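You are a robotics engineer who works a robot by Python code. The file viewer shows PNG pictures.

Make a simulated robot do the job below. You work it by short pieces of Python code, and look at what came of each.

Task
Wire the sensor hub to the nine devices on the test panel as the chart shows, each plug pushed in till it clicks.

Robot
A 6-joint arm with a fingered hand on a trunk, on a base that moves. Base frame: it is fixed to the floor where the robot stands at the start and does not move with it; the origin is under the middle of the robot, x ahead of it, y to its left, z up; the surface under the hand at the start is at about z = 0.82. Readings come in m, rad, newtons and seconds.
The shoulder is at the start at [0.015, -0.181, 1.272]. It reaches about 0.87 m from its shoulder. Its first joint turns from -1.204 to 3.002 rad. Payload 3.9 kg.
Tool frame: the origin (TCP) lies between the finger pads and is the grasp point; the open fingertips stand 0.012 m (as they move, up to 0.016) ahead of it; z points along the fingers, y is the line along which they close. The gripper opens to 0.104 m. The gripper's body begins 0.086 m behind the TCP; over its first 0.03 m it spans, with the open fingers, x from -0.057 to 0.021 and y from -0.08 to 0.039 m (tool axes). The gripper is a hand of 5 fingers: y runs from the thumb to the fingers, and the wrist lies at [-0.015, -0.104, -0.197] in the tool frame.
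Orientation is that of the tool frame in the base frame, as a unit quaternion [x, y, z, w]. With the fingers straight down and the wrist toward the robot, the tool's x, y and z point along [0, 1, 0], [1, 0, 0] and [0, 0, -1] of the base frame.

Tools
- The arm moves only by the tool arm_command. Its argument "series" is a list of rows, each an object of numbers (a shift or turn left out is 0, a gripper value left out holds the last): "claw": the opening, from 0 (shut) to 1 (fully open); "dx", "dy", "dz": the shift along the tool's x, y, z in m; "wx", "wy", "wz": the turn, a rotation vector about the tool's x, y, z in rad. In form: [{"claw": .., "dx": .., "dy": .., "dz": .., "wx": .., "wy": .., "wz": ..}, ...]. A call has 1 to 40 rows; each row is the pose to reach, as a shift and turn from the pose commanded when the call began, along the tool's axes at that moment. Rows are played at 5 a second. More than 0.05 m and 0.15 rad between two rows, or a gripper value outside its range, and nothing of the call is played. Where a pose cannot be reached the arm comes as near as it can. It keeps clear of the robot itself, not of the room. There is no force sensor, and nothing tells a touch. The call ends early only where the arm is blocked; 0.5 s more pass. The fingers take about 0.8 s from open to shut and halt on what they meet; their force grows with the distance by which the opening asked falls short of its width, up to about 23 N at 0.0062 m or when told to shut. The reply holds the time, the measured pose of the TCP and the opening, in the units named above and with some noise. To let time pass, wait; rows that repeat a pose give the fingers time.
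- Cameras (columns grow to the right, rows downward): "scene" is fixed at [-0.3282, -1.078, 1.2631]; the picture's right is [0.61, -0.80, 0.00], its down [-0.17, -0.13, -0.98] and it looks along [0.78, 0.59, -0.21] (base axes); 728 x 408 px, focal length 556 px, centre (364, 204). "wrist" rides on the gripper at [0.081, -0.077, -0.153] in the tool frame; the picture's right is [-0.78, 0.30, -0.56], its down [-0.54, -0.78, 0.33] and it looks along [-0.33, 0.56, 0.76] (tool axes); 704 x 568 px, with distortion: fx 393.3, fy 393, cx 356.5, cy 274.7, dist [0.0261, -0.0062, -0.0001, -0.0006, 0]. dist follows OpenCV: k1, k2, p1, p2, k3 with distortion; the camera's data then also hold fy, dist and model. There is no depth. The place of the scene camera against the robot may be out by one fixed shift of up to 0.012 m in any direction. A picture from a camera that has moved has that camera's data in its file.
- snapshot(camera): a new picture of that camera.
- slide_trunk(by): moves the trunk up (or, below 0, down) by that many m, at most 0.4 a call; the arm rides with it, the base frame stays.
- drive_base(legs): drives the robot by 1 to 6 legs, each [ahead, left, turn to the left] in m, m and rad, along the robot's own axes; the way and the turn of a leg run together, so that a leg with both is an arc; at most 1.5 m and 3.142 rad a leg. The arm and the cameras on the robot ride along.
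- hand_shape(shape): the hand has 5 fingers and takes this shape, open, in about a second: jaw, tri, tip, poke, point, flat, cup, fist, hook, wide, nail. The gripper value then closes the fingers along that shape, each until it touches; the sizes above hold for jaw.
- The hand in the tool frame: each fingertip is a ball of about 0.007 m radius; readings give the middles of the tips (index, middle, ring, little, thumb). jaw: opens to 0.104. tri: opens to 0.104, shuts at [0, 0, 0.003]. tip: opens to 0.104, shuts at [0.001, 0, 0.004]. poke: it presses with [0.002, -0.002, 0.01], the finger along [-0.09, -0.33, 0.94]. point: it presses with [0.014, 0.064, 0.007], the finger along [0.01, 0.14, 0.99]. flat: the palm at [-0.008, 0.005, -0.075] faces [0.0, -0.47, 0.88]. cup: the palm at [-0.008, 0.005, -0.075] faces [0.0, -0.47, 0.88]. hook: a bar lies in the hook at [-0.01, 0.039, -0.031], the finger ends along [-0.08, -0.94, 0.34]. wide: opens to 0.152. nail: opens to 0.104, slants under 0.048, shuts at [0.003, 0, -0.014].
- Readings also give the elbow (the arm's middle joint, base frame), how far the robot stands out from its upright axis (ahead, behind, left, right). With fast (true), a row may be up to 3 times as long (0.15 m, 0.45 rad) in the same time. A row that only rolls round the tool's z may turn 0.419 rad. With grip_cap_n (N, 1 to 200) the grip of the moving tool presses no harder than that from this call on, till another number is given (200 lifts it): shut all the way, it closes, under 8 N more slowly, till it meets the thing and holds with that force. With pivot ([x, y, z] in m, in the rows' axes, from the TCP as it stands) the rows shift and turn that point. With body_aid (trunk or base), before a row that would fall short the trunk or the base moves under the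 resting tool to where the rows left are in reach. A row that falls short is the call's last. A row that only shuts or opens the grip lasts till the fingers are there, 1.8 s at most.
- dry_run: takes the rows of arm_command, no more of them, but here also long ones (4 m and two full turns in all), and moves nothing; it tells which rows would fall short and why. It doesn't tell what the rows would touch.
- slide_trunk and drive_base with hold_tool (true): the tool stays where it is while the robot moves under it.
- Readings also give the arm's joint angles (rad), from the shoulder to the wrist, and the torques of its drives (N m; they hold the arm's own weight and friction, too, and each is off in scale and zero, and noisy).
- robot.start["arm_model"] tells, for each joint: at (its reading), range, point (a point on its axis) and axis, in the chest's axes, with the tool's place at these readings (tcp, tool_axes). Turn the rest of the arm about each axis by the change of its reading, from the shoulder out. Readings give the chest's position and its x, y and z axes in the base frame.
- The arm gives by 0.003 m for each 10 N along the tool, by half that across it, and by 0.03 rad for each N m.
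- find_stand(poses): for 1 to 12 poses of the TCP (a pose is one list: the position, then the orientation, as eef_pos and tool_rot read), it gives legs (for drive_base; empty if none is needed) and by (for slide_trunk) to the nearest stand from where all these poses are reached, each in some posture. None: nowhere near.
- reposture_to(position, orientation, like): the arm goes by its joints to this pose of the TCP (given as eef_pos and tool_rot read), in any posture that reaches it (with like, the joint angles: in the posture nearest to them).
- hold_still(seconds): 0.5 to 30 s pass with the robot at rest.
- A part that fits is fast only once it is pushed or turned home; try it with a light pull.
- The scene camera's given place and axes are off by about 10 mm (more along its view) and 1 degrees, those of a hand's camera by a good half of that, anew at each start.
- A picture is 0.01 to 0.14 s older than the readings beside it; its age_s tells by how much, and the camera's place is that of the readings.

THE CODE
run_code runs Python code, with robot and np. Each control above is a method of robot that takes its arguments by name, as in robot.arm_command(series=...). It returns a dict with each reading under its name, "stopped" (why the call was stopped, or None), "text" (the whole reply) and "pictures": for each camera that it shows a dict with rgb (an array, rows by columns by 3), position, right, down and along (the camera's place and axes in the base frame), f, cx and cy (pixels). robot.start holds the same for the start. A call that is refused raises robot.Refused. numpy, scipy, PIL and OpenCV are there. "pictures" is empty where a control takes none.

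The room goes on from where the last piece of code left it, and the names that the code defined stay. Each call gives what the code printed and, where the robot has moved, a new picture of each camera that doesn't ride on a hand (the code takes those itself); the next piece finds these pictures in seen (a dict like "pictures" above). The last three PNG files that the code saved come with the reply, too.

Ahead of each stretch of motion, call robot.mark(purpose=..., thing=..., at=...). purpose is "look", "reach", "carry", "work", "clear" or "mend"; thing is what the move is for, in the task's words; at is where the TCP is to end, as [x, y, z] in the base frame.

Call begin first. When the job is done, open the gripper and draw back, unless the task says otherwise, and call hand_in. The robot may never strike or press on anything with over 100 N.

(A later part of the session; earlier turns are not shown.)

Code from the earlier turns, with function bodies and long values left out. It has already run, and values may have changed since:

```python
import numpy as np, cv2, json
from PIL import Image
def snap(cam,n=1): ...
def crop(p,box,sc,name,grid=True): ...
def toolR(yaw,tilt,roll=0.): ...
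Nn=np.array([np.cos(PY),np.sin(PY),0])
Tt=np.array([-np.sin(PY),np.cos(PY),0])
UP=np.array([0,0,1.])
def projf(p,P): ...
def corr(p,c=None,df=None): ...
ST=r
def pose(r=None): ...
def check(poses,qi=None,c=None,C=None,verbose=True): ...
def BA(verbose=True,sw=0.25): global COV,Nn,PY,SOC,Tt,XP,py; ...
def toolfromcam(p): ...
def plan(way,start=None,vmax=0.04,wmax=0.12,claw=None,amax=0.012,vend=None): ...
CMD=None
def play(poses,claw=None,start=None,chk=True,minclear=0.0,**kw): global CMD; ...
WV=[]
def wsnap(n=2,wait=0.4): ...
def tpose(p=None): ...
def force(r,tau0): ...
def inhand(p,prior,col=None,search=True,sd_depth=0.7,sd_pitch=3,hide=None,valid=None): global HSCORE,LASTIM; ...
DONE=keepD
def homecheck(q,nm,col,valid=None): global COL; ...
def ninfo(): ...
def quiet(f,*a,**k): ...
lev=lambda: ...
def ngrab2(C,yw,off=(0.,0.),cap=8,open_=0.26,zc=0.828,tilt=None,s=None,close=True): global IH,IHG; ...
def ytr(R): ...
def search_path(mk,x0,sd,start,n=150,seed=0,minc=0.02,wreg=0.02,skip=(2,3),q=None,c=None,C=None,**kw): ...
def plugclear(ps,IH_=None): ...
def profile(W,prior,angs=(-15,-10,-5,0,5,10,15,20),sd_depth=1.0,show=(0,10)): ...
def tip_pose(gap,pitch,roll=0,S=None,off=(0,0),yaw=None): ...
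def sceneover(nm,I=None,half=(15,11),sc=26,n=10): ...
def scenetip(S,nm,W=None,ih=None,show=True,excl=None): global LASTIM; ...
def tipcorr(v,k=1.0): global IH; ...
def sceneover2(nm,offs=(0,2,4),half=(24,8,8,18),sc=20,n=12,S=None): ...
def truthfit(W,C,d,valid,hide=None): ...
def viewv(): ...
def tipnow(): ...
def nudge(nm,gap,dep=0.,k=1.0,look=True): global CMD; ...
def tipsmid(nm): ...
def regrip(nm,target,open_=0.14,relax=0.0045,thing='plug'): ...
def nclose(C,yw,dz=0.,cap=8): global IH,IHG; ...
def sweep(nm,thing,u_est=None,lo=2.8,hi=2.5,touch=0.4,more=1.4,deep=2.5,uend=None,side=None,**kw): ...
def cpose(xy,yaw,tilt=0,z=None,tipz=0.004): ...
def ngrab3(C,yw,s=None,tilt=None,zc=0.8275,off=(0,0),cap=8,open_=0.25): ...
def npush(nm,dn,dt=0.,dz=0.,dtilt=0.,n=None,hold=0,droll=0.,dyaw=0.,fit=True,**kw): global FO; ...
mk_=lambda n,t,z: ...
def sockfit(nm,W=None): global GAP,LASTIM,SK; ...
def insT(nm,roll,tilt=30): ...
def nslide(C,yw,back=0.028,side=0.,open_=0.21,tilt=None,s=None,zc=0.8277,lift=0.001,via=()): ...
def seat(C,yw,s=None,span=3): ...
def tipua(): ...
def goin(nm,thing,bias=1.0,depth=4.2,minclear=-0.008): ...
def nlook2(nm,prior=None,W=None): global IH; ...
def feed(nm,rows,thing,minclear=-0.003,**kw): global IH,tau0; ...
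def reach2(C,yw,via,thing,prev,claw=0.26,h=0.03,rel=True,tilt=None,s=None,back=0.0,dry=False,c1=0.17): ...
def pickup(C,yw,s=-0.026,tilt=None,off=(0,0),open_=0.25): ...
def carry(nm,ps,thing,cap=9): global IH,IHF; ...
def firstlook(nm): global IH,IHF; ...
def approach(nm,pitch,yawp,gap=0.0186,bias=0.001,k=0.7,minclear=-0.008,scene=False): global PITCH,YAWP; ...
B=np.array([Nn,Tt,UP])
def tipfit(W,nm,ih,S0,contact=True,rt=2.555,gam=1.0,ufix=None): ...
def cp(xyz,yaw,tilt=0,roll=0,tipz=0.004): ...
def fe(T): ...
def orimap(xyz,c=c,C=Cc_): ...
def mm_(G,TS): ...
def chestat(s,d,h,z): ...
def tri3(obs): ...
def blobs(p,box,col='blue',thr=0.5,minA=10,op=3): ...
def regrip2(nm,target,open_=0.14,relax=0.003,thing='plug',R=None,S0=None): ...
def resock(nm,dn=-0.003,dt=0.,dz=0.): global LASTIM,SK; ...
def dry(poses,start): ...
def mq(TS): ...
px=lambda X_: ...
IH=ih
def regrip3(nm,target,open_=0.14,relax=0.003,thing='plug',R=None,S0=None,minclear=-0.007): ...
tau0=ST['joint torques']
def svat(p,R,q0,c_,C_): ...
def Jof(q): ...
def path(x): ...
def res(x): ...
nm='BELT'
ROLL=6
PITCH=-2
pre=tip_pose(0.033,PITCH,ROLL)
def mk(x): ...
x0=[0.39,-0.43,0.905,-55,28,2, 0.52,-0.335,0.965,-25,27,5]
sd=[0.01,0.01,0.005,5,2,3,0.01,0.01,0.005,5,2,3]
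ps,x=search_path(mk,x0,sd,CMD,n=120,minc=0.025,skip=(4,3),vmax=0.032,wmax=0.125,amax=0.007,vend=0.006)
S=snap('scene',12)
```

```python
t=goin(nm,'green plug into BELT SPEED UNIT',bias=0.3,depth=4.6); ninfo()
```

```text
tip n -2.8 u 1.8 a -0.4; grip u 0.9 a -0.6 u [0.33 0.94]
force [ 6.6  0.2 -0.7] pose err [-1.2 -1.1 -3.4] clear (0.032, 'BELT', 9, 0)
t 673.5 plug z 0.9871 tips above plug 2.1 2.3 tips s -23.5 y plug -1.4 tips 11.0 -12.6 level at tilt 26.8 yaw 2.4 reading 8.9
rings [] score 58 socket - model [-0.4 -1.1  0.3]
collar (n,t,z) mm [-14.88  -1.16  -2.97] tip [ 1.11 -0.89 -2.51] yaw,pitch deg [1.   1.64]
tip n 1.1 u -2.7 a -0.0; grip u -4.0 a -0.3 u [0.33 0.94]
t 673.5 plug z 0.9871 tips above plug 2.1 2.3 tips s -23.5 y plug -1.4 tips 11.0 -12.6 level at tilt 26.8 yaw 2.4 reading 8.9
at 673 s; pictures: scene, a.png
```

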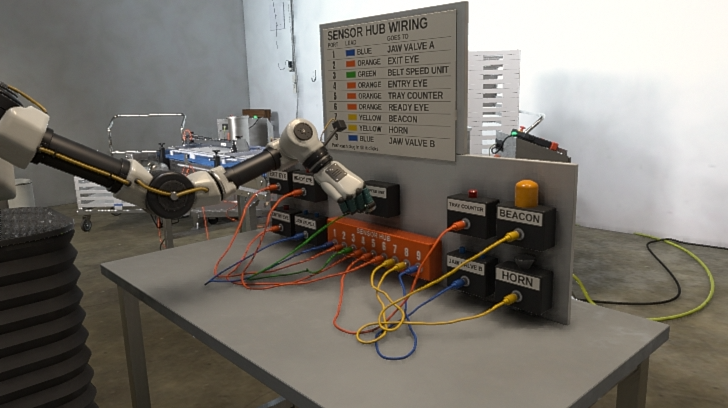

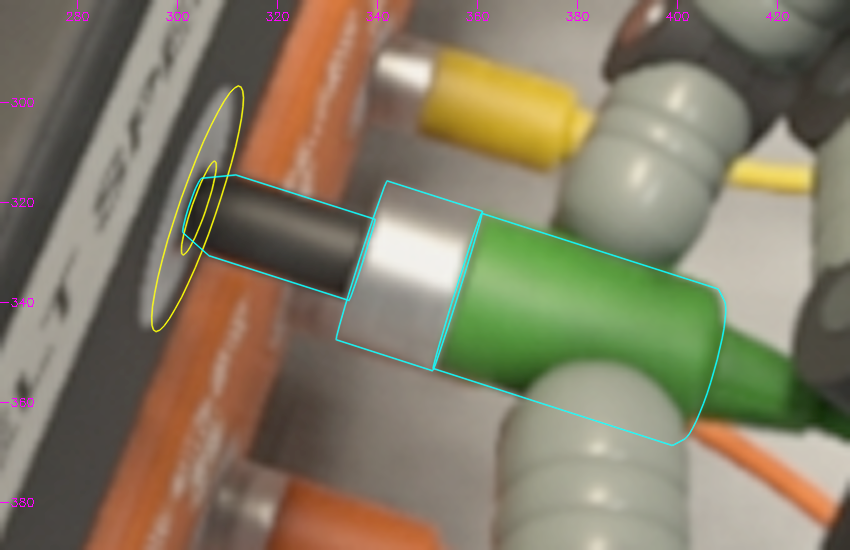

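```python
W=wsnap(n=4,wait=0); print((B@(tpose()[0]-CMD[0])*1e3).round(1),(B@(pose()[0]-CMD[0])*1e3).round(1),(B@(toolfromcam(W)[0]-CMD[0])*1e3).round(1))
resock(nm,dn=0.001)
S=snap('scene',12); o=scenetip(S,nm); Image.fromarray(LASTIM).save('b.png'); Image.fromarray(sceneover2(nm,offs=(-2,0,2),half=(24,12,8,14),S=S)).save('s.png')
```

```text
[-1.2 -1.1 -3.4] [-4.1 -0.7 -0.9] [-1.2 -1.1 -3.4]
ring rel 0.07 c 66 seen - model mm (n,t,z) [ 0.53 -0.91  0.24]
ring seen - model: along -0.95, normal -0.50 mm, rms 18.7 (n,t,z) [-0.5  -0.9   0.31]
slit - model [ 0.5 -0.9  0.3]
tip n 0.2 u -2.7 a -0.2; grip u -4.0 a -0.5 u [0.33 0.94]
scene: ring px [ 0.13 -0.12] pin farther from hand cam by -0.89 +- 0.76 mm, blur 0.07 rms 14.5 -> tip (n,t,z) [ 0.13 -0.78 -1.61]
at 673 s; pictures: a.png, b.png, s.png
```

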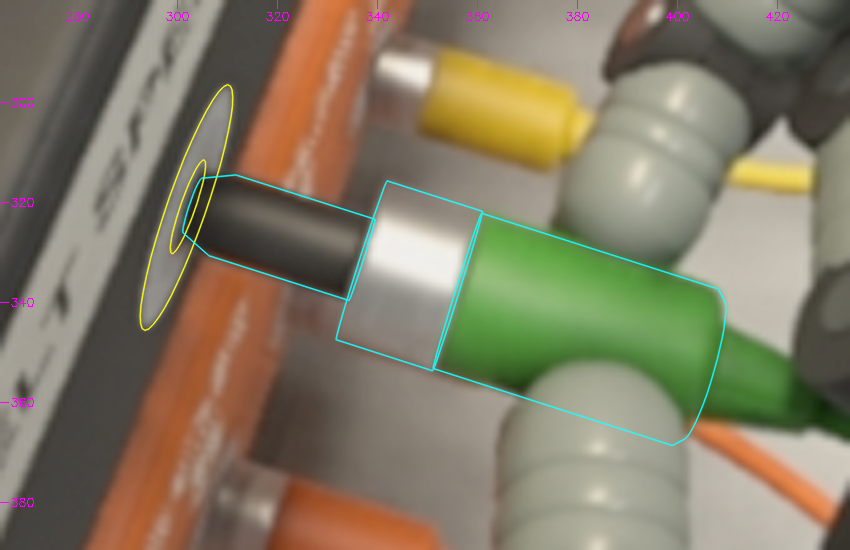

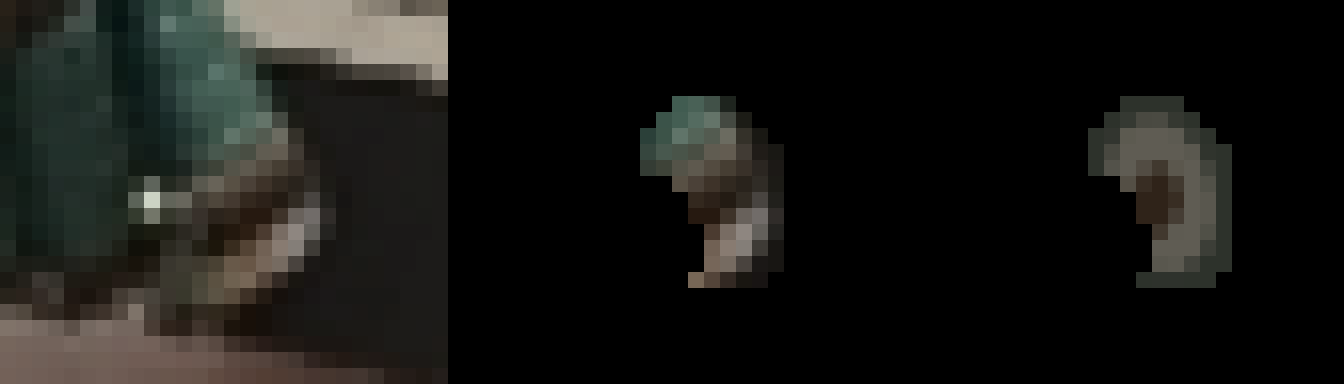

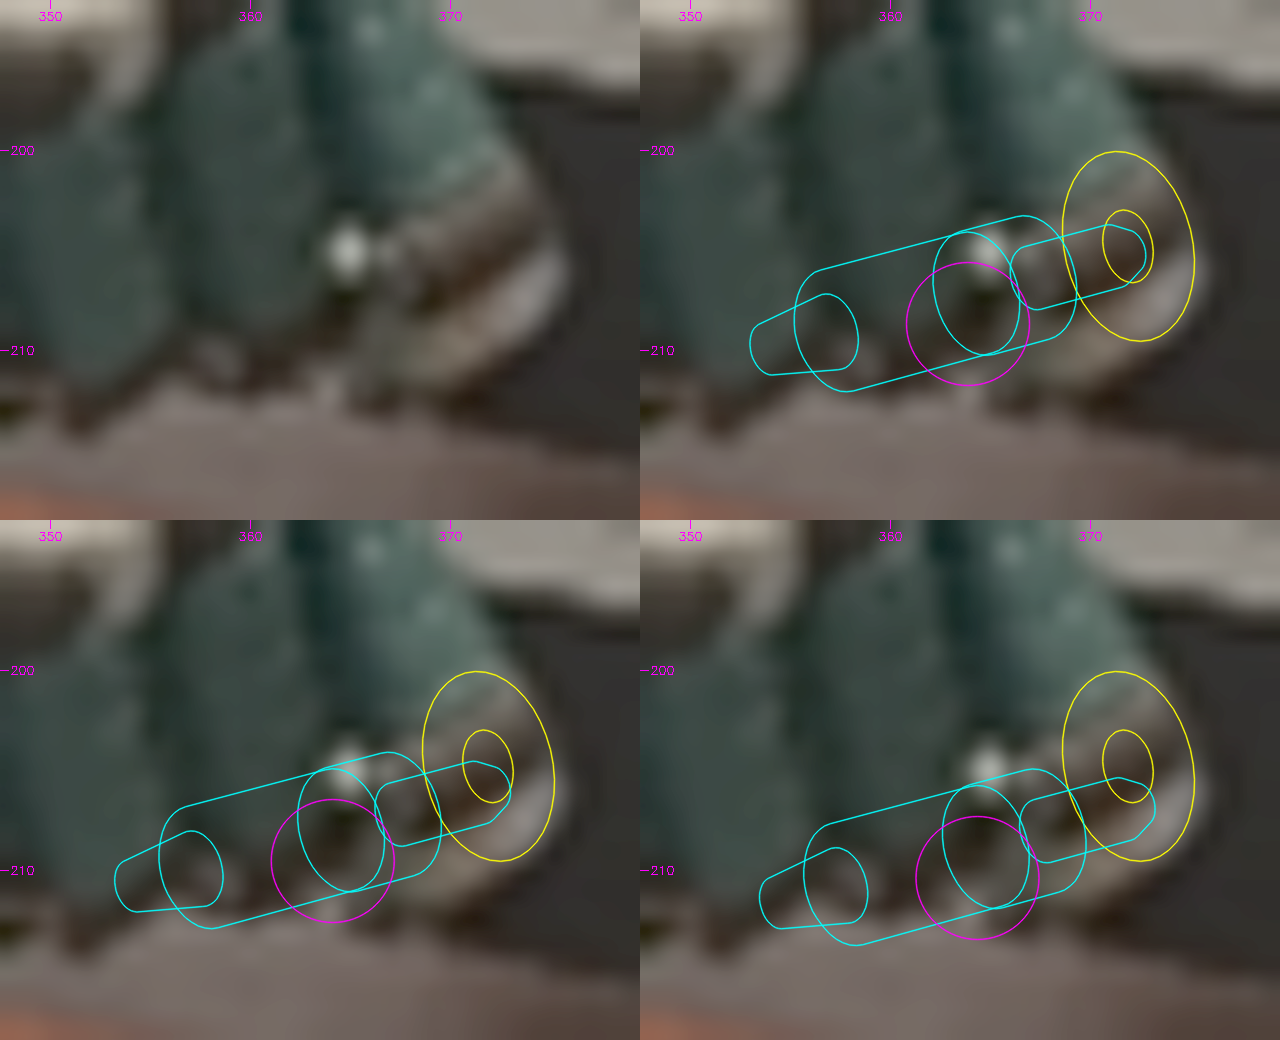

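```python
S_a=S
c0=CMD; u=np.array([0.33,0.94]); tg=(c0[0]-Nn*0.0045+(Tt*u[0]+UP*u[1])*0.002,c0[1])
robot.mark(purpose='mend',thing='green plug into BELT SPEED UNIT',at=tg[0].tolist())
quiet(play,[(c0[0]-Nn*0.003,c0[1]),tg,tg],start=c0); W=wsnap(n=4,wait=0.2)
print((B@(tpose()[0]-CMD[0])*1e3).round(1),(B@(pose()[0]-CMD[0])*1e3).round(1))
IH=quiet(inhand,W,IH,sd_depth=0.4,sd_pitch=1.5,hide=lambda P_,T,I:(I//2!=4)); IHF=IH; ninfo()
resock(nm,dn=0.0005)
S=snap('scene',12); Image.fromarray(sceneover2(nm,offs=(-2,0,2),half=(24,12,8,14),S=S)).save('s.png')
```

```text
[ 1.7  0.7 -0.6] [ 1.  -0.8  0.2]
t 674.4 plug z 0.9917 tips above plug 0.5 1.2 tips s -24.1 y plug -1.9 tips 11.2 -14.3 level at tilt 25.7 yaw 0.4 reading 8.5
ring rel 0.10 c 67 seen - model mm (n,t,z) [-0.04 -0.37  0.04]
ring seen - model: along -0.44, normal -0.58 mm, rms 19.5 (n,t,z) [-0.58 -0.42  0.14]
slit - model [-0.1 -0.4  0.1]
tip n 0.7 u 2.8 a -1.2; grip u 1.3 a 0.1 u [0.33 0.94]
at 675 s; pictures: scene, a.png, s.png
```

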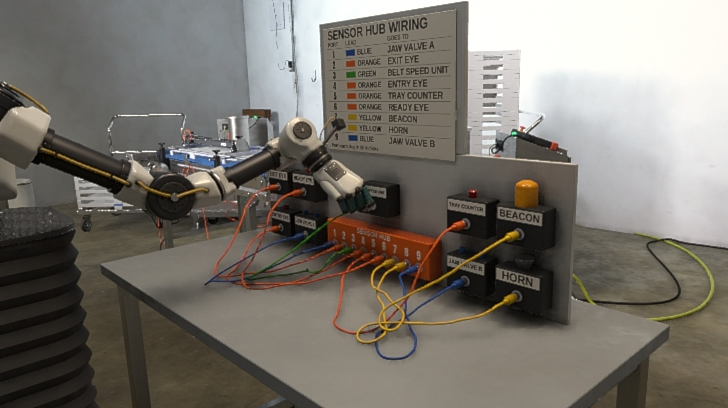

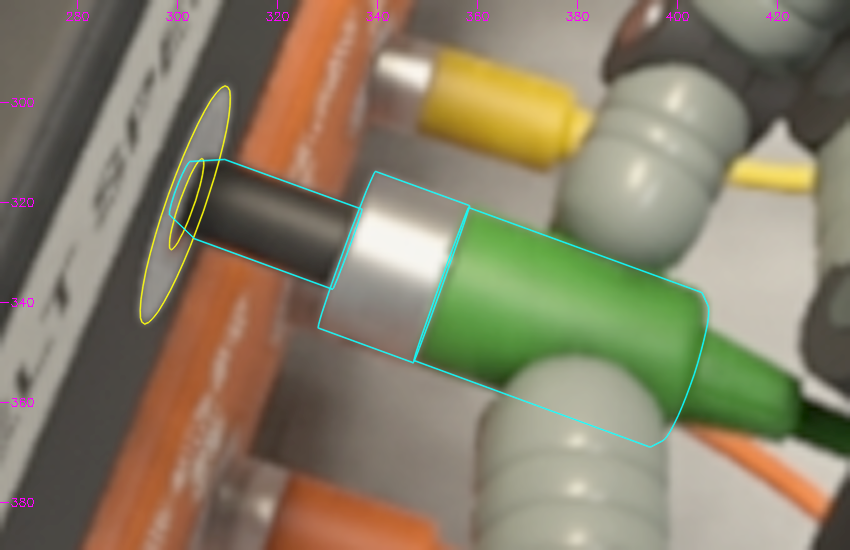

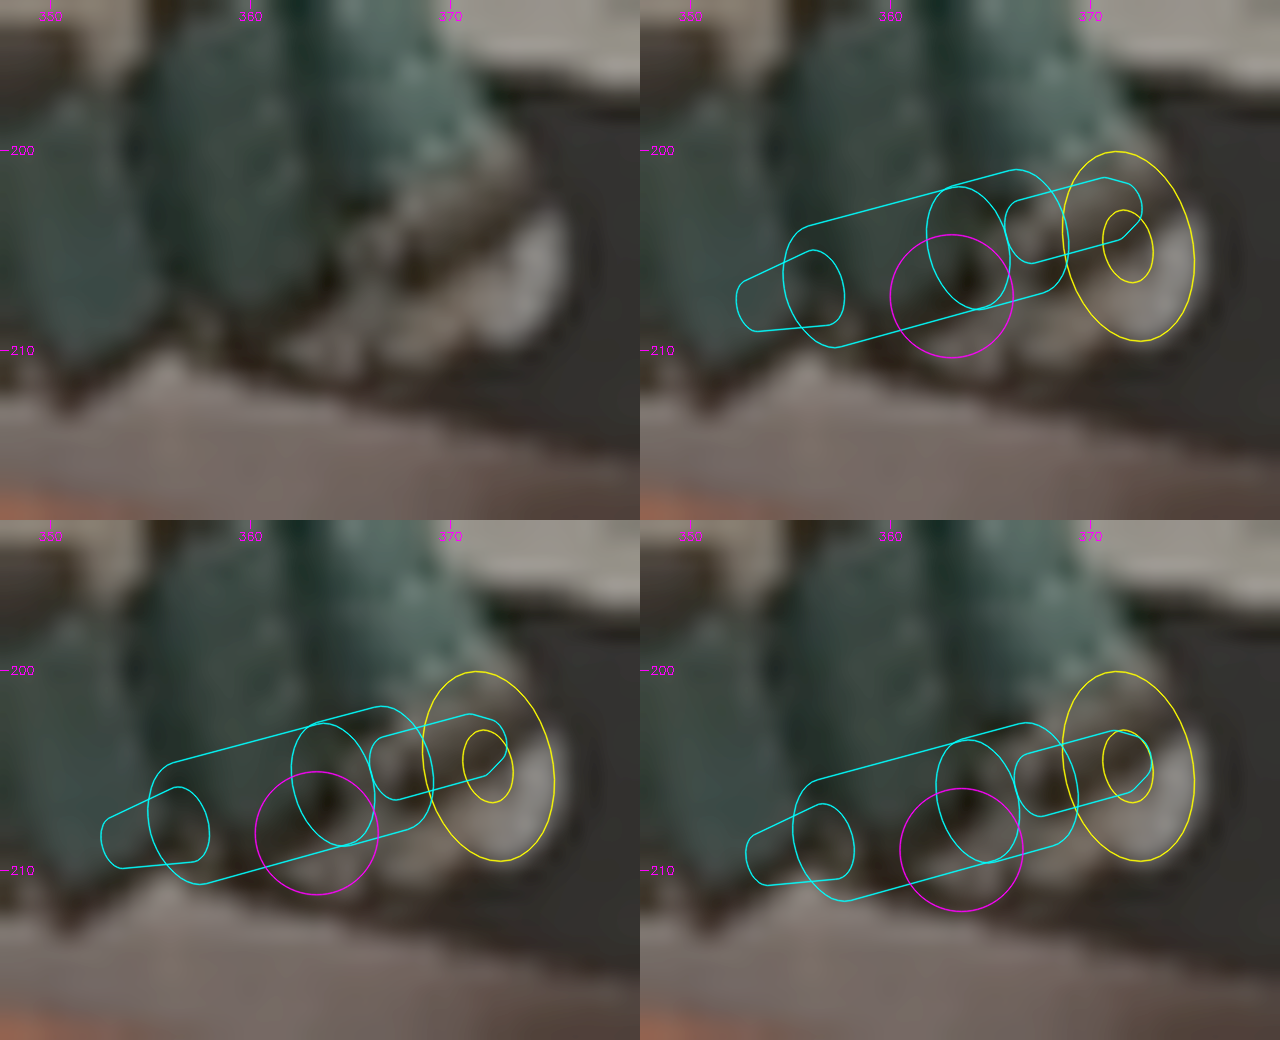

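```python
W=wsnap(n=8,wait=0)
ims=[(255*(crop(w,(282,292,332,347),12,None)/255.)**0.6).astype(np.uint8) for w in (WV[-5],WV[-3],W)]
print([w['st']['time_s'] for w in WV[-6:]])
Image.fromarray(np.hstack(ims)).save('a.png')
print(force(ST,tau0))
```

```text
[670.5, 671.6, 673.5, 673.5, 674.4, 674.4]
[-1.4  2.   0.4]
at 675 s; pictures: a.png
```

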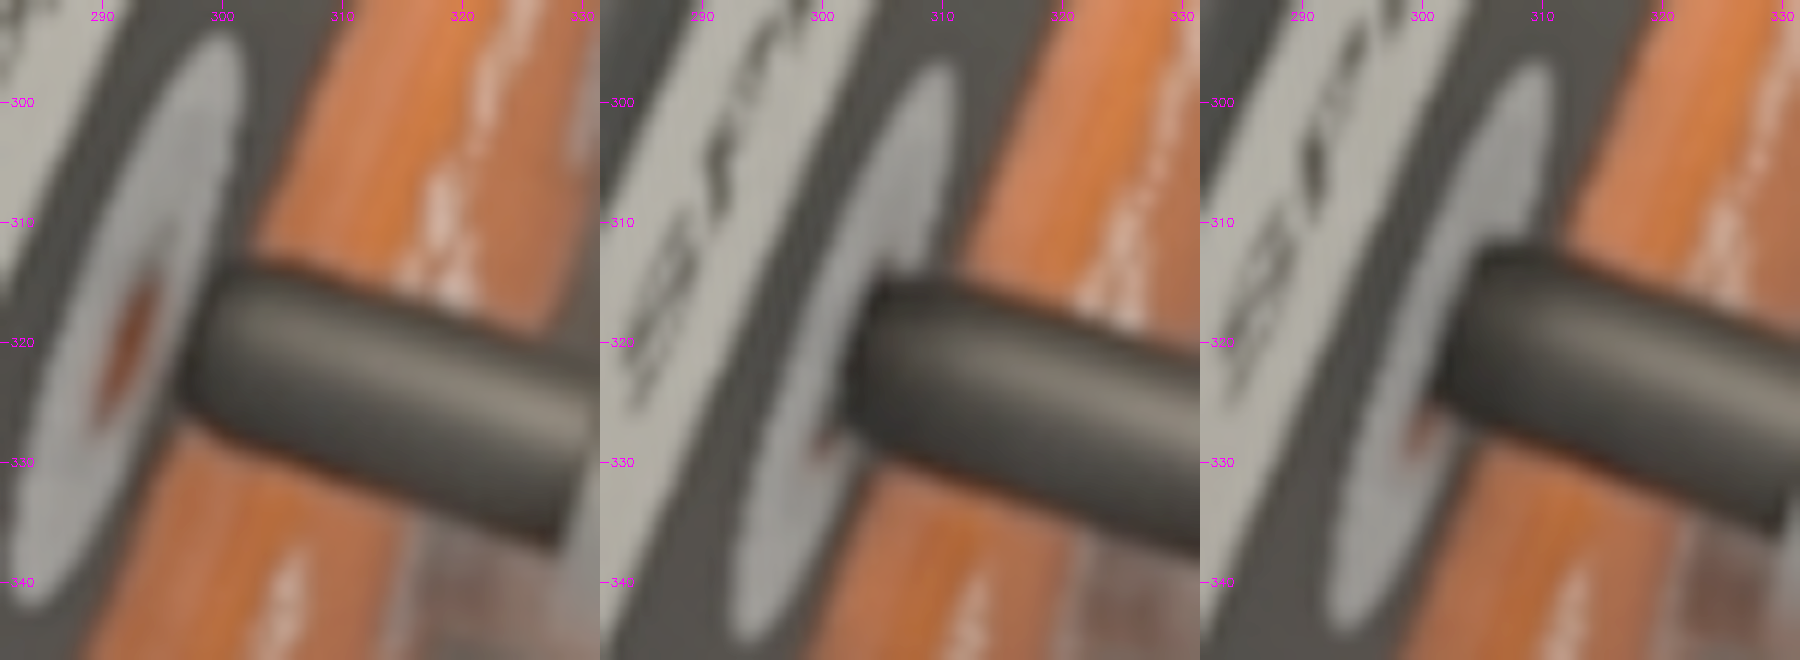

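```python
av=np.array([u[1],-u[0]]); cor=av*0.9-u*0.6
tau0=ST['joint torques']; c0=CMD
robot.mark(purpose='work',thing='green plug into BELT SPEED UNIT',at=(c0[0]+Nn*0.016).tolist())
ps=[(c0[0]+B.T@np.r_[dn,cor*f]*1e-3,c0[1]) for dn,f in ((1.5,0.6),(3.2,1),(5.0,1))]
r=quiet(play,ps,start=c0); W=wsnap(wait=0.2); print(force(r,tau0),(B@(tpose()[0]-CMD[0])*1e3).round(1))
x=sockfit(nm); Image.fromarray(LASTIM).save('a.png')
```

```text
[ 2.5 -0.4  0.8] [-0.9 -0.3 -2.6]
gap 13.2 (colour 13.3) slant -1.5 (nose toward t 0.94 z -0.33) side -0.3 tips mid (n,t,z) [-37.    0.2  -0.1] rings 0
at 676 s; pictures: scene, a.png
```

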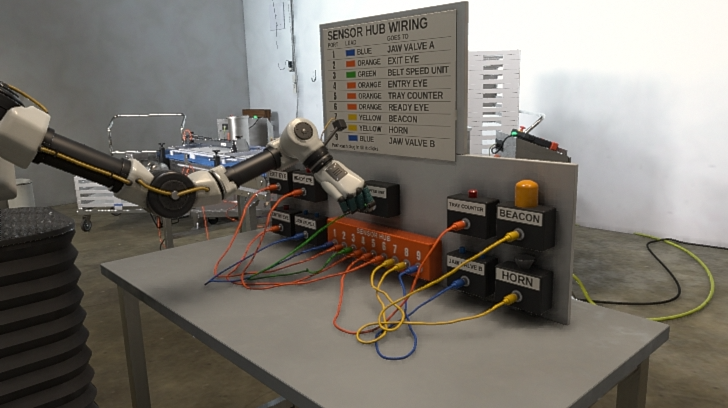

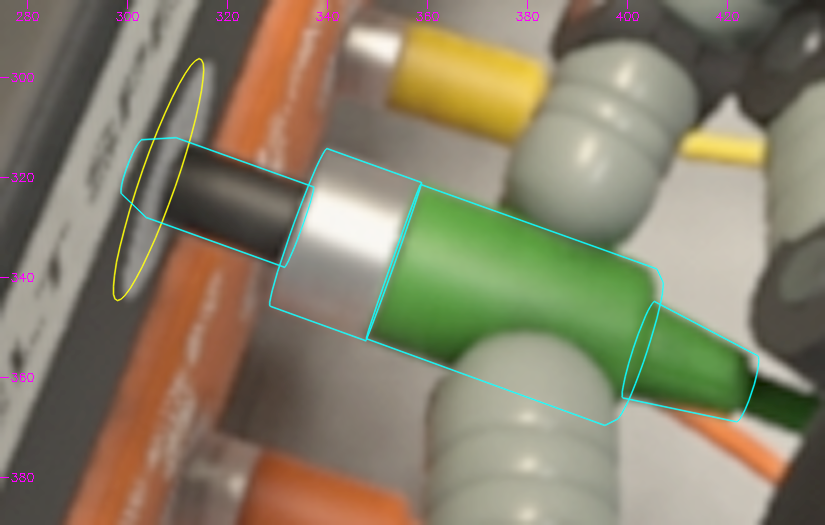

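```python
x=npush(nm,0.007,0.0003,0.0012,dtilt=0.5,n=3,claw=0,grip_cap_n=13)
Image.fromarray(LASTIM).save('a.png'); print(np.array(ST['fingertips'])[[0,4]].round(4),ST['finger_gap'])
```

```text
t 676.6 force [ 5.3 -1.   0.5] pose err [-0.3 -0.5 -1.4] clear (0.024, 'BELT', 9, 0)
gap 6.2 (colour 6.3) slant -0.8 (nose toward t 0.94 z -0.33) side -0.6 tips mid (n,t,z) [-30.   -0.3   2. ] rings 0
[[ 0.0032  0.01   -0.0145]
 [ 0.0025 -0.0128 -0.0149]] 0.0082
at 677 s; pictures: scene, a.png
```

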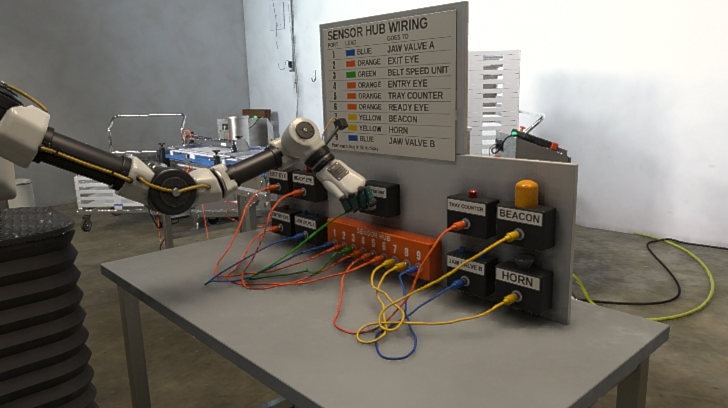

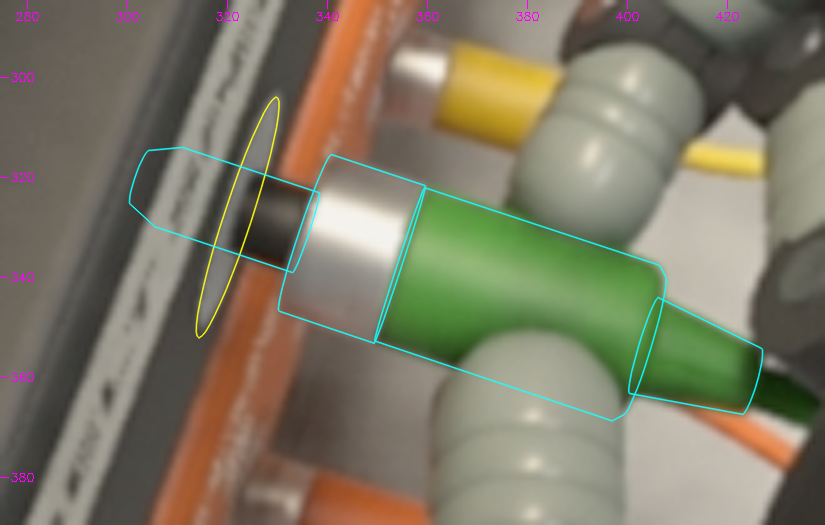

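```python
x=npush(nm,0.012,0.0003,0.0005,n=4,hold=1,claw=0,grip_cap_n=23)
Image.fromarray(LASTIM).save('a.png'); print(np.array(ST['fingertips'])[[0,4]].round(4),ST['finger_gap'])
```

```text
t 677.9 force [11.1 -0.4 -0.4] pose err [-4.  -0.6 -1.7] clear (0.016, 'BELT', 9, 0)
gap 0.3 (colour 0.6) slant -0.7 (nose toward t 0.94 z -0.33) side -0.3 tips mid (n,t,z) [-21.9  -0.3   1.5] rings 0
[[ 0.0033  0.0109 -0.0129]
 [ 0.0014 -0.0133 -0.0154]] 0.0082
at 678 s; pictures: scene, a.png
```

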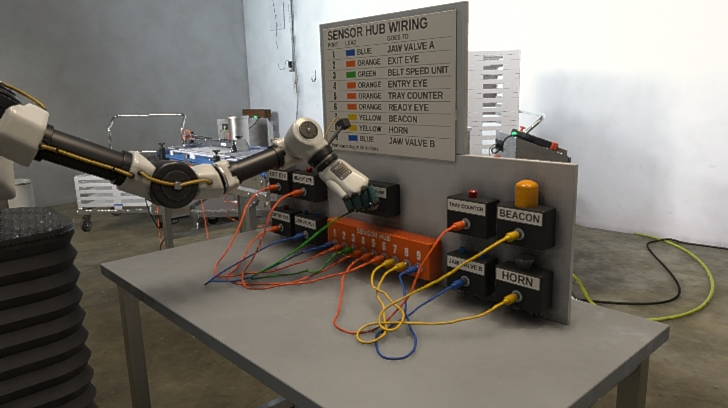

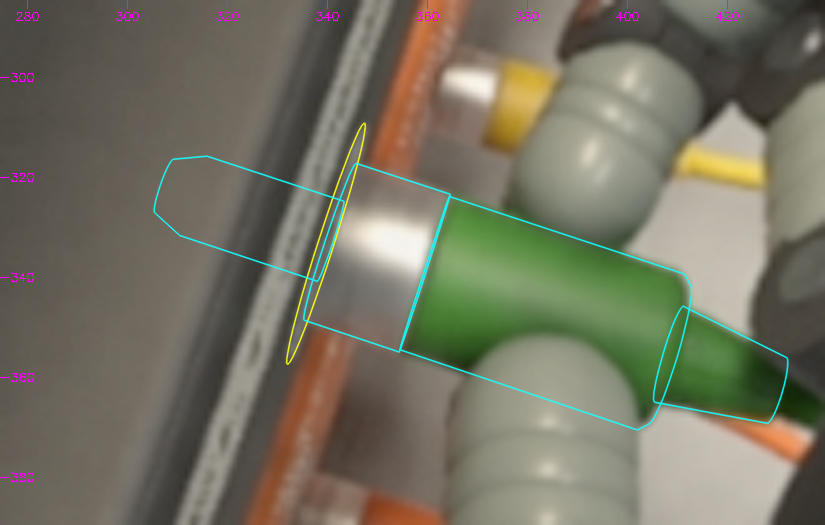

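```python
W0=wsnap(n=4,wait=0)
x=npush(nm,-0.0085,0.0,0.0,n=2,claw=0,grip_cap_n=16)
W=WV[-1]
Image.fromarray(np.hstack([(255*(crop(w,(315,295,380,370),10,None)/255.)**0.6).astype(np.uint8) for w in (W0,W)])).save('b.png')
Image.fromarray(LASTIM).save('a.png'); print(np.array(ST['fingertips'])[[0,4]].round(4),ST['finger_gap'])
```

```text
t 678.7 force [-3.7  1.4  1.1] pose err [ 2.  -0.8 -2.5] clear (0.018, 'BELT', 9, 0)
gap 1.0 (colour 1.1) slant -1.4 (nose toward t 0.94 z -0.33) side -0.6 tips mid (n,t,z) [-23.5  -0.4   1.3] rings 0
[[ 0.0033  0.0109 -0.0129]
 [ 0.0035 -0.0136 -0.0154]] 0.0076
at 679 s; pictures: scene, b.png, a.png
```

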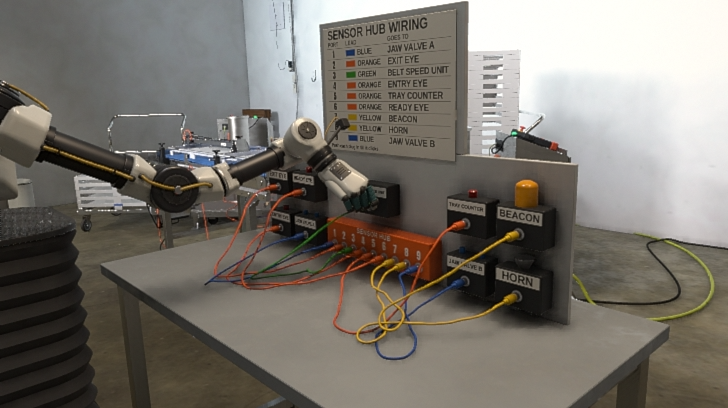

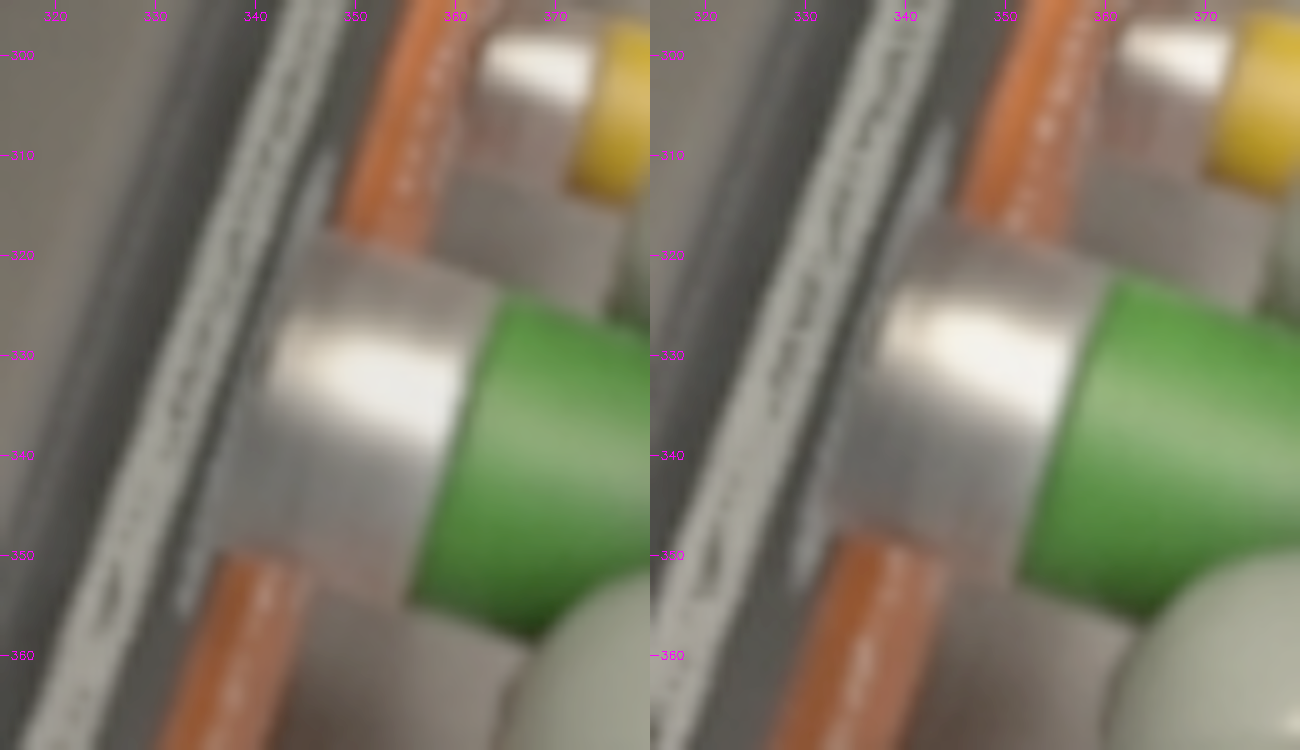

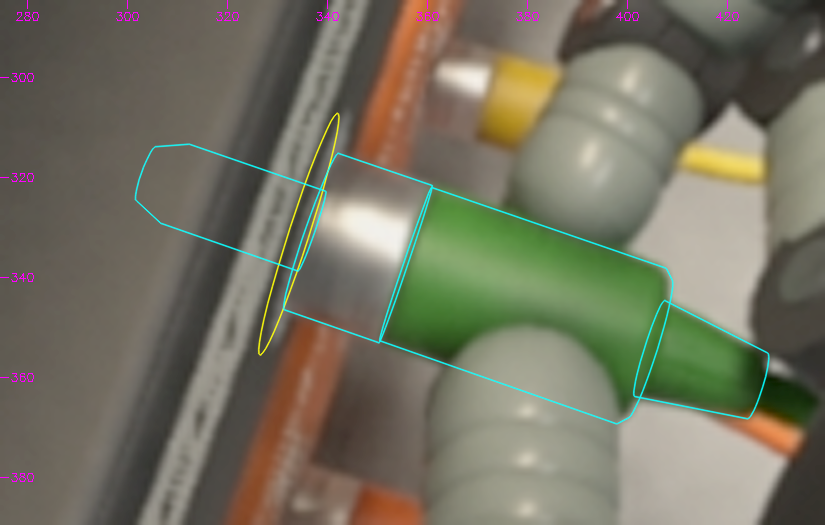

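```python
DONE.append('BELT'); print(len(DONE),DONE)
W=wsnap(n=10,wait=0); Image.fromarray(W['rgb']).save('w.png')
qw=corr(W)
for k in SOC: print(k,projf(qw,SOC[k]).round(0))
```

```text
18 ['B', 'p9', 'p5', 'TRAY', 'HORN', 'p8', 'p7', 'BEACON', 'p6', 'p4', 'ENTRY', 'p2', 'p1', 'A', 'EXIT', 'READY', 'p3', 'BELT']
p1 [242. 650.]
p2 [269. 569.]
p3 [292. 500.]
p4 [312. 441.]
p5 [329. 388.]
p6 [345. 342.]
p7 [359. 301.]
p8 [371. 264.]
p9 [382. 231.]
ENTRY [ 649. -631.]
A [ 109. 1045.]
B [414. 136.]
HORN [437.  67.]
EXIT [-1.4391e+09  4.0778e+09]
READY [ 2407. -5533.]
BELT [334. 332.]
TRAY [447.  12.]
BEACON [472. -59.]
at 679 s; pictures: w.png
```

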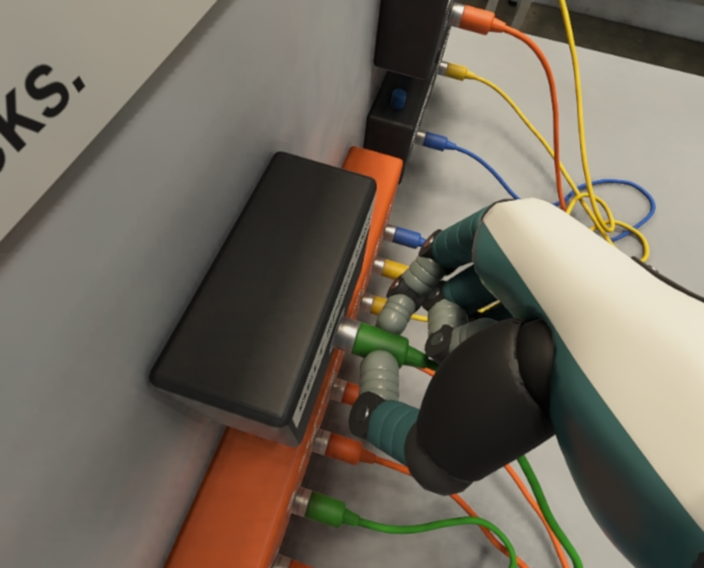

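```python
def tiles(W,ks,half=(16,20,44,22),sc=6):
    qw=corr(W); out=[]
    pad=np.pad(W['rgb'],((60,60),(60,60),(0,0)))
    for k in ks:
        c=np.round(projf(qw,SOC[k])).astype(int)+60
        im=pad[c[1]-half[1]:c[1]+half[3],c[0]-half[0]:c[0]+half[2]]
        im=cv2.resize(im,None,fx=sc,fy=sc,interpolation=cv2.INTER_CUBIC); im=(255*(im/255.)**0.6).astype(np.uint8).copy()
        cv2.putText(im,k,(5,20),0,0.7,(255,0,255),2); out.append(im)
    while len(out)%3: out.append(np.zeros_like(out[0]))
    return np.vstack([np.hstack(out[i:i+3]) for i in range(0,len(out),3)])
Image.fromarray(tiles(W,['TRAY','HORN','B','p9','p8','p7','p5','p4','p3'],sc=7)).save('a.png')
```

```text
at 679 s; pictures: a.png
```

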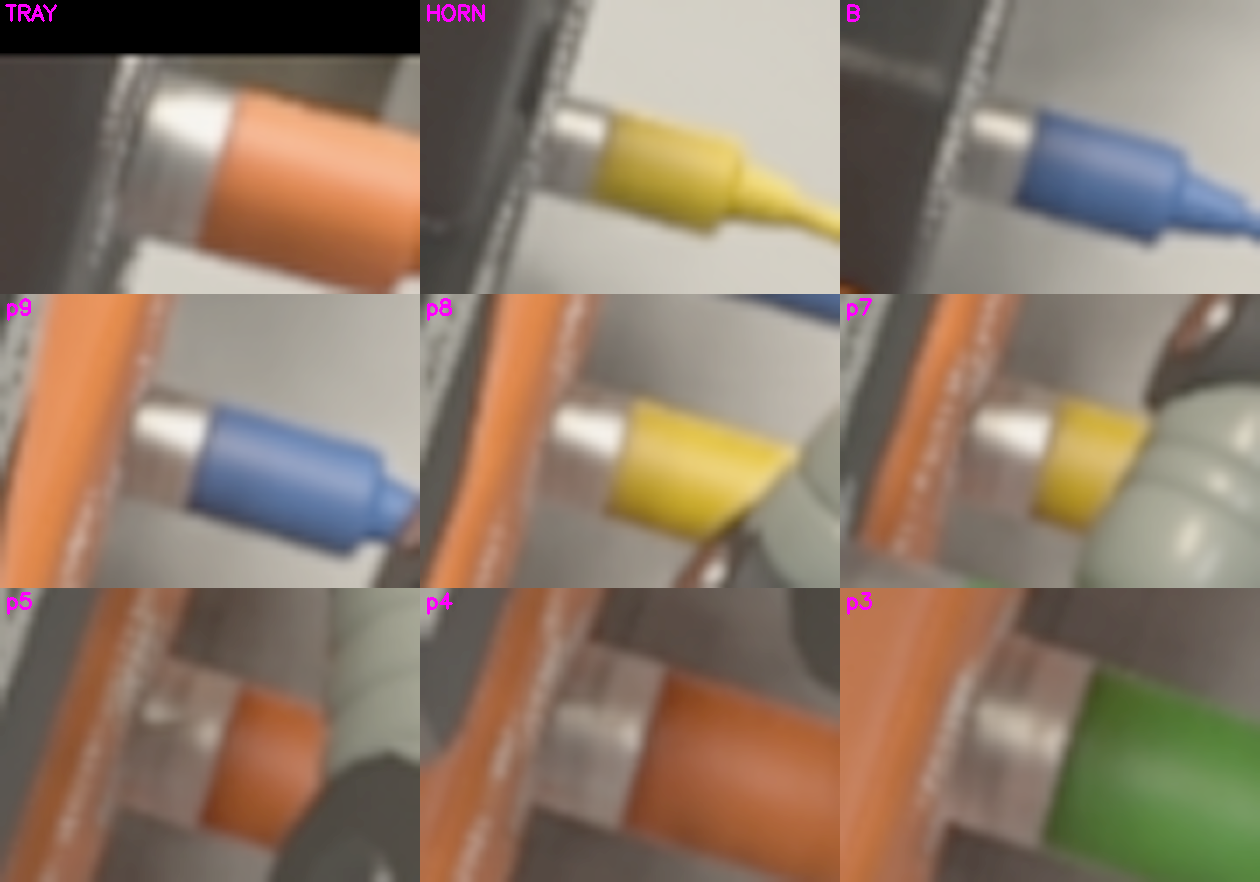

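```python
def camat(p,R):
    q=dict(corr(W)); P0,R0=tpose(); dR=R@R0.T
    q['position']=p+dR@(q['position']-P0)
    for k in ('right','down','along'): q[k]=dR@q[k]
    return q
for pos,yw,tl in [((0.47,-0.26,1.06),0,35),((0.45,-0.2,1.08),20,40),((0.42,-0.22,1.08),30,42),((0.42,-0.2,1.08),40,40),((0.40,-0.25,1.08),25,45)]:
    R=toolR(yw,tl,6); q=camat(np.array(pos),R)
    print(pos,yw,tl,{k:tuple(projf(q,SOC[k]).round(0).astype(int).tolist()) for k in ('EXIT','READY','ENTRY','A','p1','p9','BELT','BEACON')},check([(np.array(pos),R)],verbose=False))
```

```text
(0.47, -0.26, 1.06) 0 35 {'EXIT': (-328, 757), 'READY': (-278, 617), 'ENTRY': (-227, 784), 'A': (-58, 580), 'p1': (76, 422), 'p9': (262, 200), 'BELT': (122, 225), 'BEACON': (355, -5)} {'err': 0.0, 'margin': 0.05, 'sv': 0.07, 'jump': 0.0, 'clear': (0.094, 'table', 16, 0), 'q': array([ 0.47,  0.33,  0.  ,  2.16, -0.15, -1.96,  1.5 ])}
(0.45, -0.2, 1.08) 20 40 {'EXIT': (-187, 439), 'READY': (-16, 329), 'ENTRY': (-31, 459), 'A': (87, 374), 'p1': (189, 299), 'p9': (368, 167), 'BELT': (256, 155), 'BEACON': (500, -6)} {'err': 0.0001, 'margin': 0.08, 'sv': 0.035, 'jump': 0.0, 'clear': (0.124, 'table', 16, 0), 'q': array([ 0.33,  0.52,  0.  ,  2.43,  0.25, -1.9 ,  1.58])}
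(0.42, -0.22, 1.08) 30 42 {'EXIT': (-131, 347), 'READY': (13, 274), 'ENTRY': (-3, 386), 'A': (102, 328), 'p1': (201, 273), 'p9': (390, 166), 'BELT': (272, 143), 'BEACON': (548, -2)} {'err': 0.0909, 'margin': 0.0, 'sv': 0.01, 'jump': 0.0, 'clear': (0.233, 'table', 3, 0), 'q': array([-0.05,  1.39,  0.  ,  2.51,  0.82, -1.19,  2.07])}
(0.42, -0.2, 1.08) 40 40 {'EXIT': (-57, 249), 'READY': (74, 205), 'ENTRY': (44, 307), 'A': (144, 269), 'p1': (242, 233), 'p9': (442, 157), 'BELT': (331, 116), 'BEACON': (641, 5)} {'err': 0.0773, 'margin': 0.01, 'sv': 0.004, 'jump': 0.0, 'clear': (0.24, 'table', 3, 0), 'q': array([ 0.02,  1.37,  0.  ,  2.5 ,  0.94, -1.17,  1.87])}
(0.4, -0.25, 1.08) 25 45 {'EXIT': (-172, 417), 'READY': (-30, 328), 'ENTRY': (-31, 442), 'A': (73, 371), 'p1': (169, 305), 'p9': (350, 180), 'BELT': (223, 171), 'BEACON': (483, 5)} {'err': 0.1501, 'margin': 0.0, 'sv': 0.014, 'jump': 0.0, 'clear': (0.216, 'table', 3, 0), 'q': array([-0.11,  1.47,  0.  ,  2.51,  0.88, -1.11,  2.15])}
at 679 s; pictures: none, as the robot has not moved
```

```python
c0=CMD; a=(c0[0]+Nn*0.003,c0[1]); first=(a[0]-Nn*0.02-a[1][:,2]*0.03,a[1])
fin=(np.array([0.50,-0.27,1.04]),toolR(0,33,6))
ps=plan([first,fin],start=a,vmax=0.03,wmax=0.1,amax=0.008,vend=0.008); check([a,a]+ps); print(len(ps))
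robot.mark(purpose='clear',thing='green plug in BELT SPEED UNIT',at=fin[0].tolist())
cl=[0.16,0.22,0.24,0.26,0.3,0.45,0.7]+[1.0]*(len(ps)-5)
r=play([a,a]+ps,start=c0,claw=cl,minclear=0.0,grip_cap_n=12)
W=wsnap(n=6,wait=0.4); Image.fromarray(W['rgb']).save('w.png')
S=snap('scene',12); Image.fromarray((255*(crop(S,(190,150,570,375),4,None)/255.)**0.75).astype(np.uint8)).save('s.png')
```

```text
{'err': 0.0, 'margin': 0.14, 'sv': 0.082, 'jump': 0.19, 'clear': (0.013, 'boot BELT', 4, 0), 'q': array([ 0.51,  0.29,  0.  ,  2.  , -0.19, -1.87,  1.46])}
10
t 682.0 pos [ 0.4977 -0.2703  1.0399] err mm [-2.3 -0.3 -0.1] mrad [ 1. -3. -4.] gap 0.0923
at 683 s; pictures: scene, w.png, s.png
```

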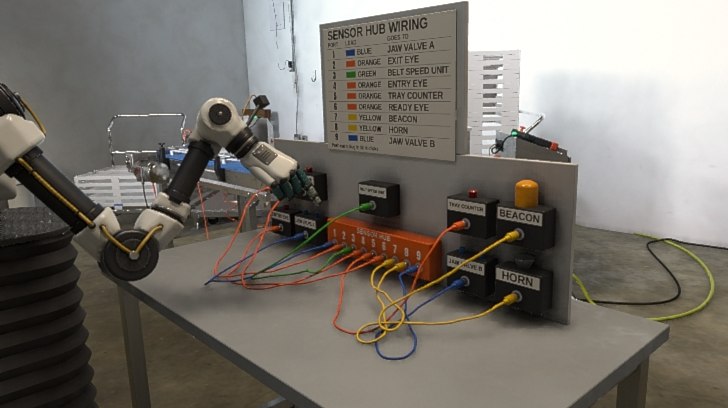

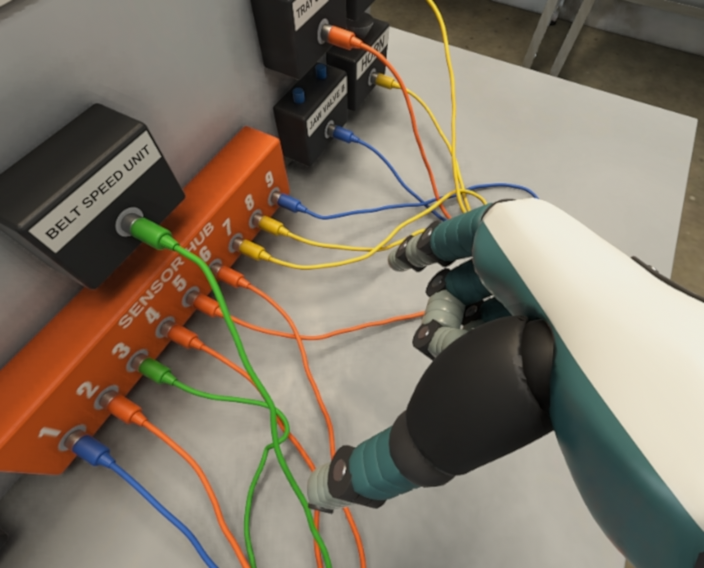

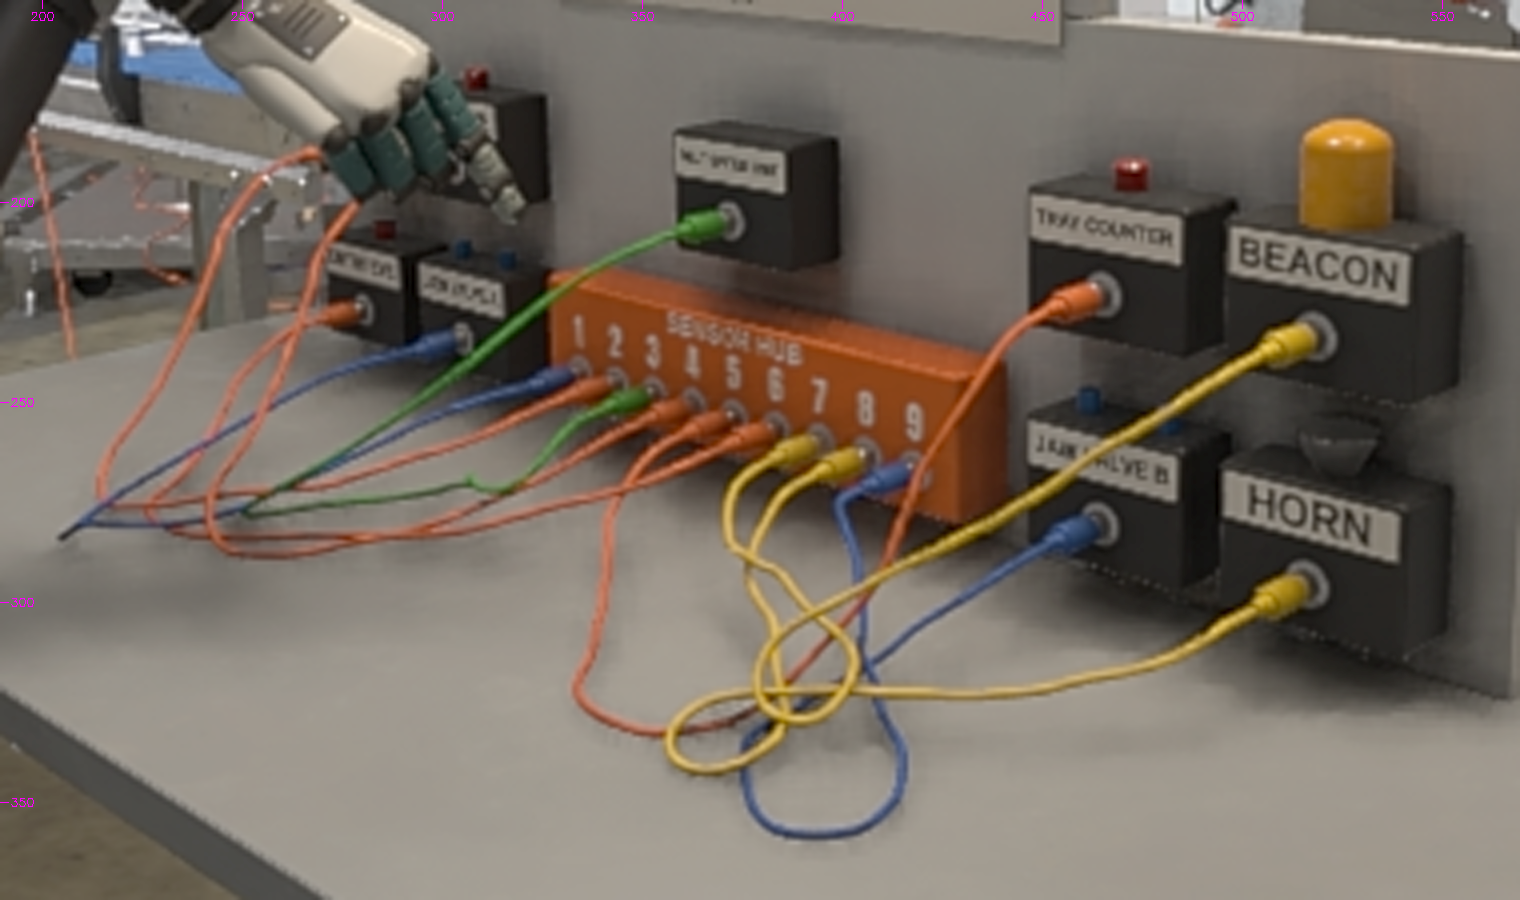

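```python
qw=corr(W)
for k,col in [('p1','blue'),('p2','orange'),('p3','green'),('p4','orange'),('p5','orange'),('p6','orange'),('p7','yellow'),('p8','yellow'),('p9','blue'),('BELT','green'),('TRAY','orange'),('B','blue'),('HORN','yellow')]:
    _=homecheck(qw,k,col)
Image.fromarray(tiles(W,['p1','p2','p3','p4','p5','p6','p7','p8','BELT'],half=(20,20,40,26),sc=7)).save('a.png')
Image.fromarray((255*(crop(S_a,(235,160,335,260),9,None)/255.)**0.7).astype(np.uint8)).save('s.png')
print(ST['finger_gap'],check([pose()],verbose=False)['clear'])
```

```text
p1 gap 0.9 side -0.7 score 77
p2 gap 1.2 side -0.2 score 66
p3 gap 0.7 side -1.1 score 76
p4 gap 1.2 side -1.4 score 68
p5 gap 1.2 side -0.9 score 64
p6 gap 1.6 side -1.3 score 63
p7 gap 1.9 side -1.8 score 63
p8 gap 1.6 side -1.4 score 62
p9 gap 1.5 side -1.3 score 67
BELT gap 0.9 side -0.3 score 63
TRAY gap 2.2 side -0.1 score 52
B gap 1.5 side -0.9 score 76
HORN gap 1.7 side -1.0 score 62
0.0923 (0.093, 'table', 16, 0)
at 683 s; pictures: a.png, s.png
```

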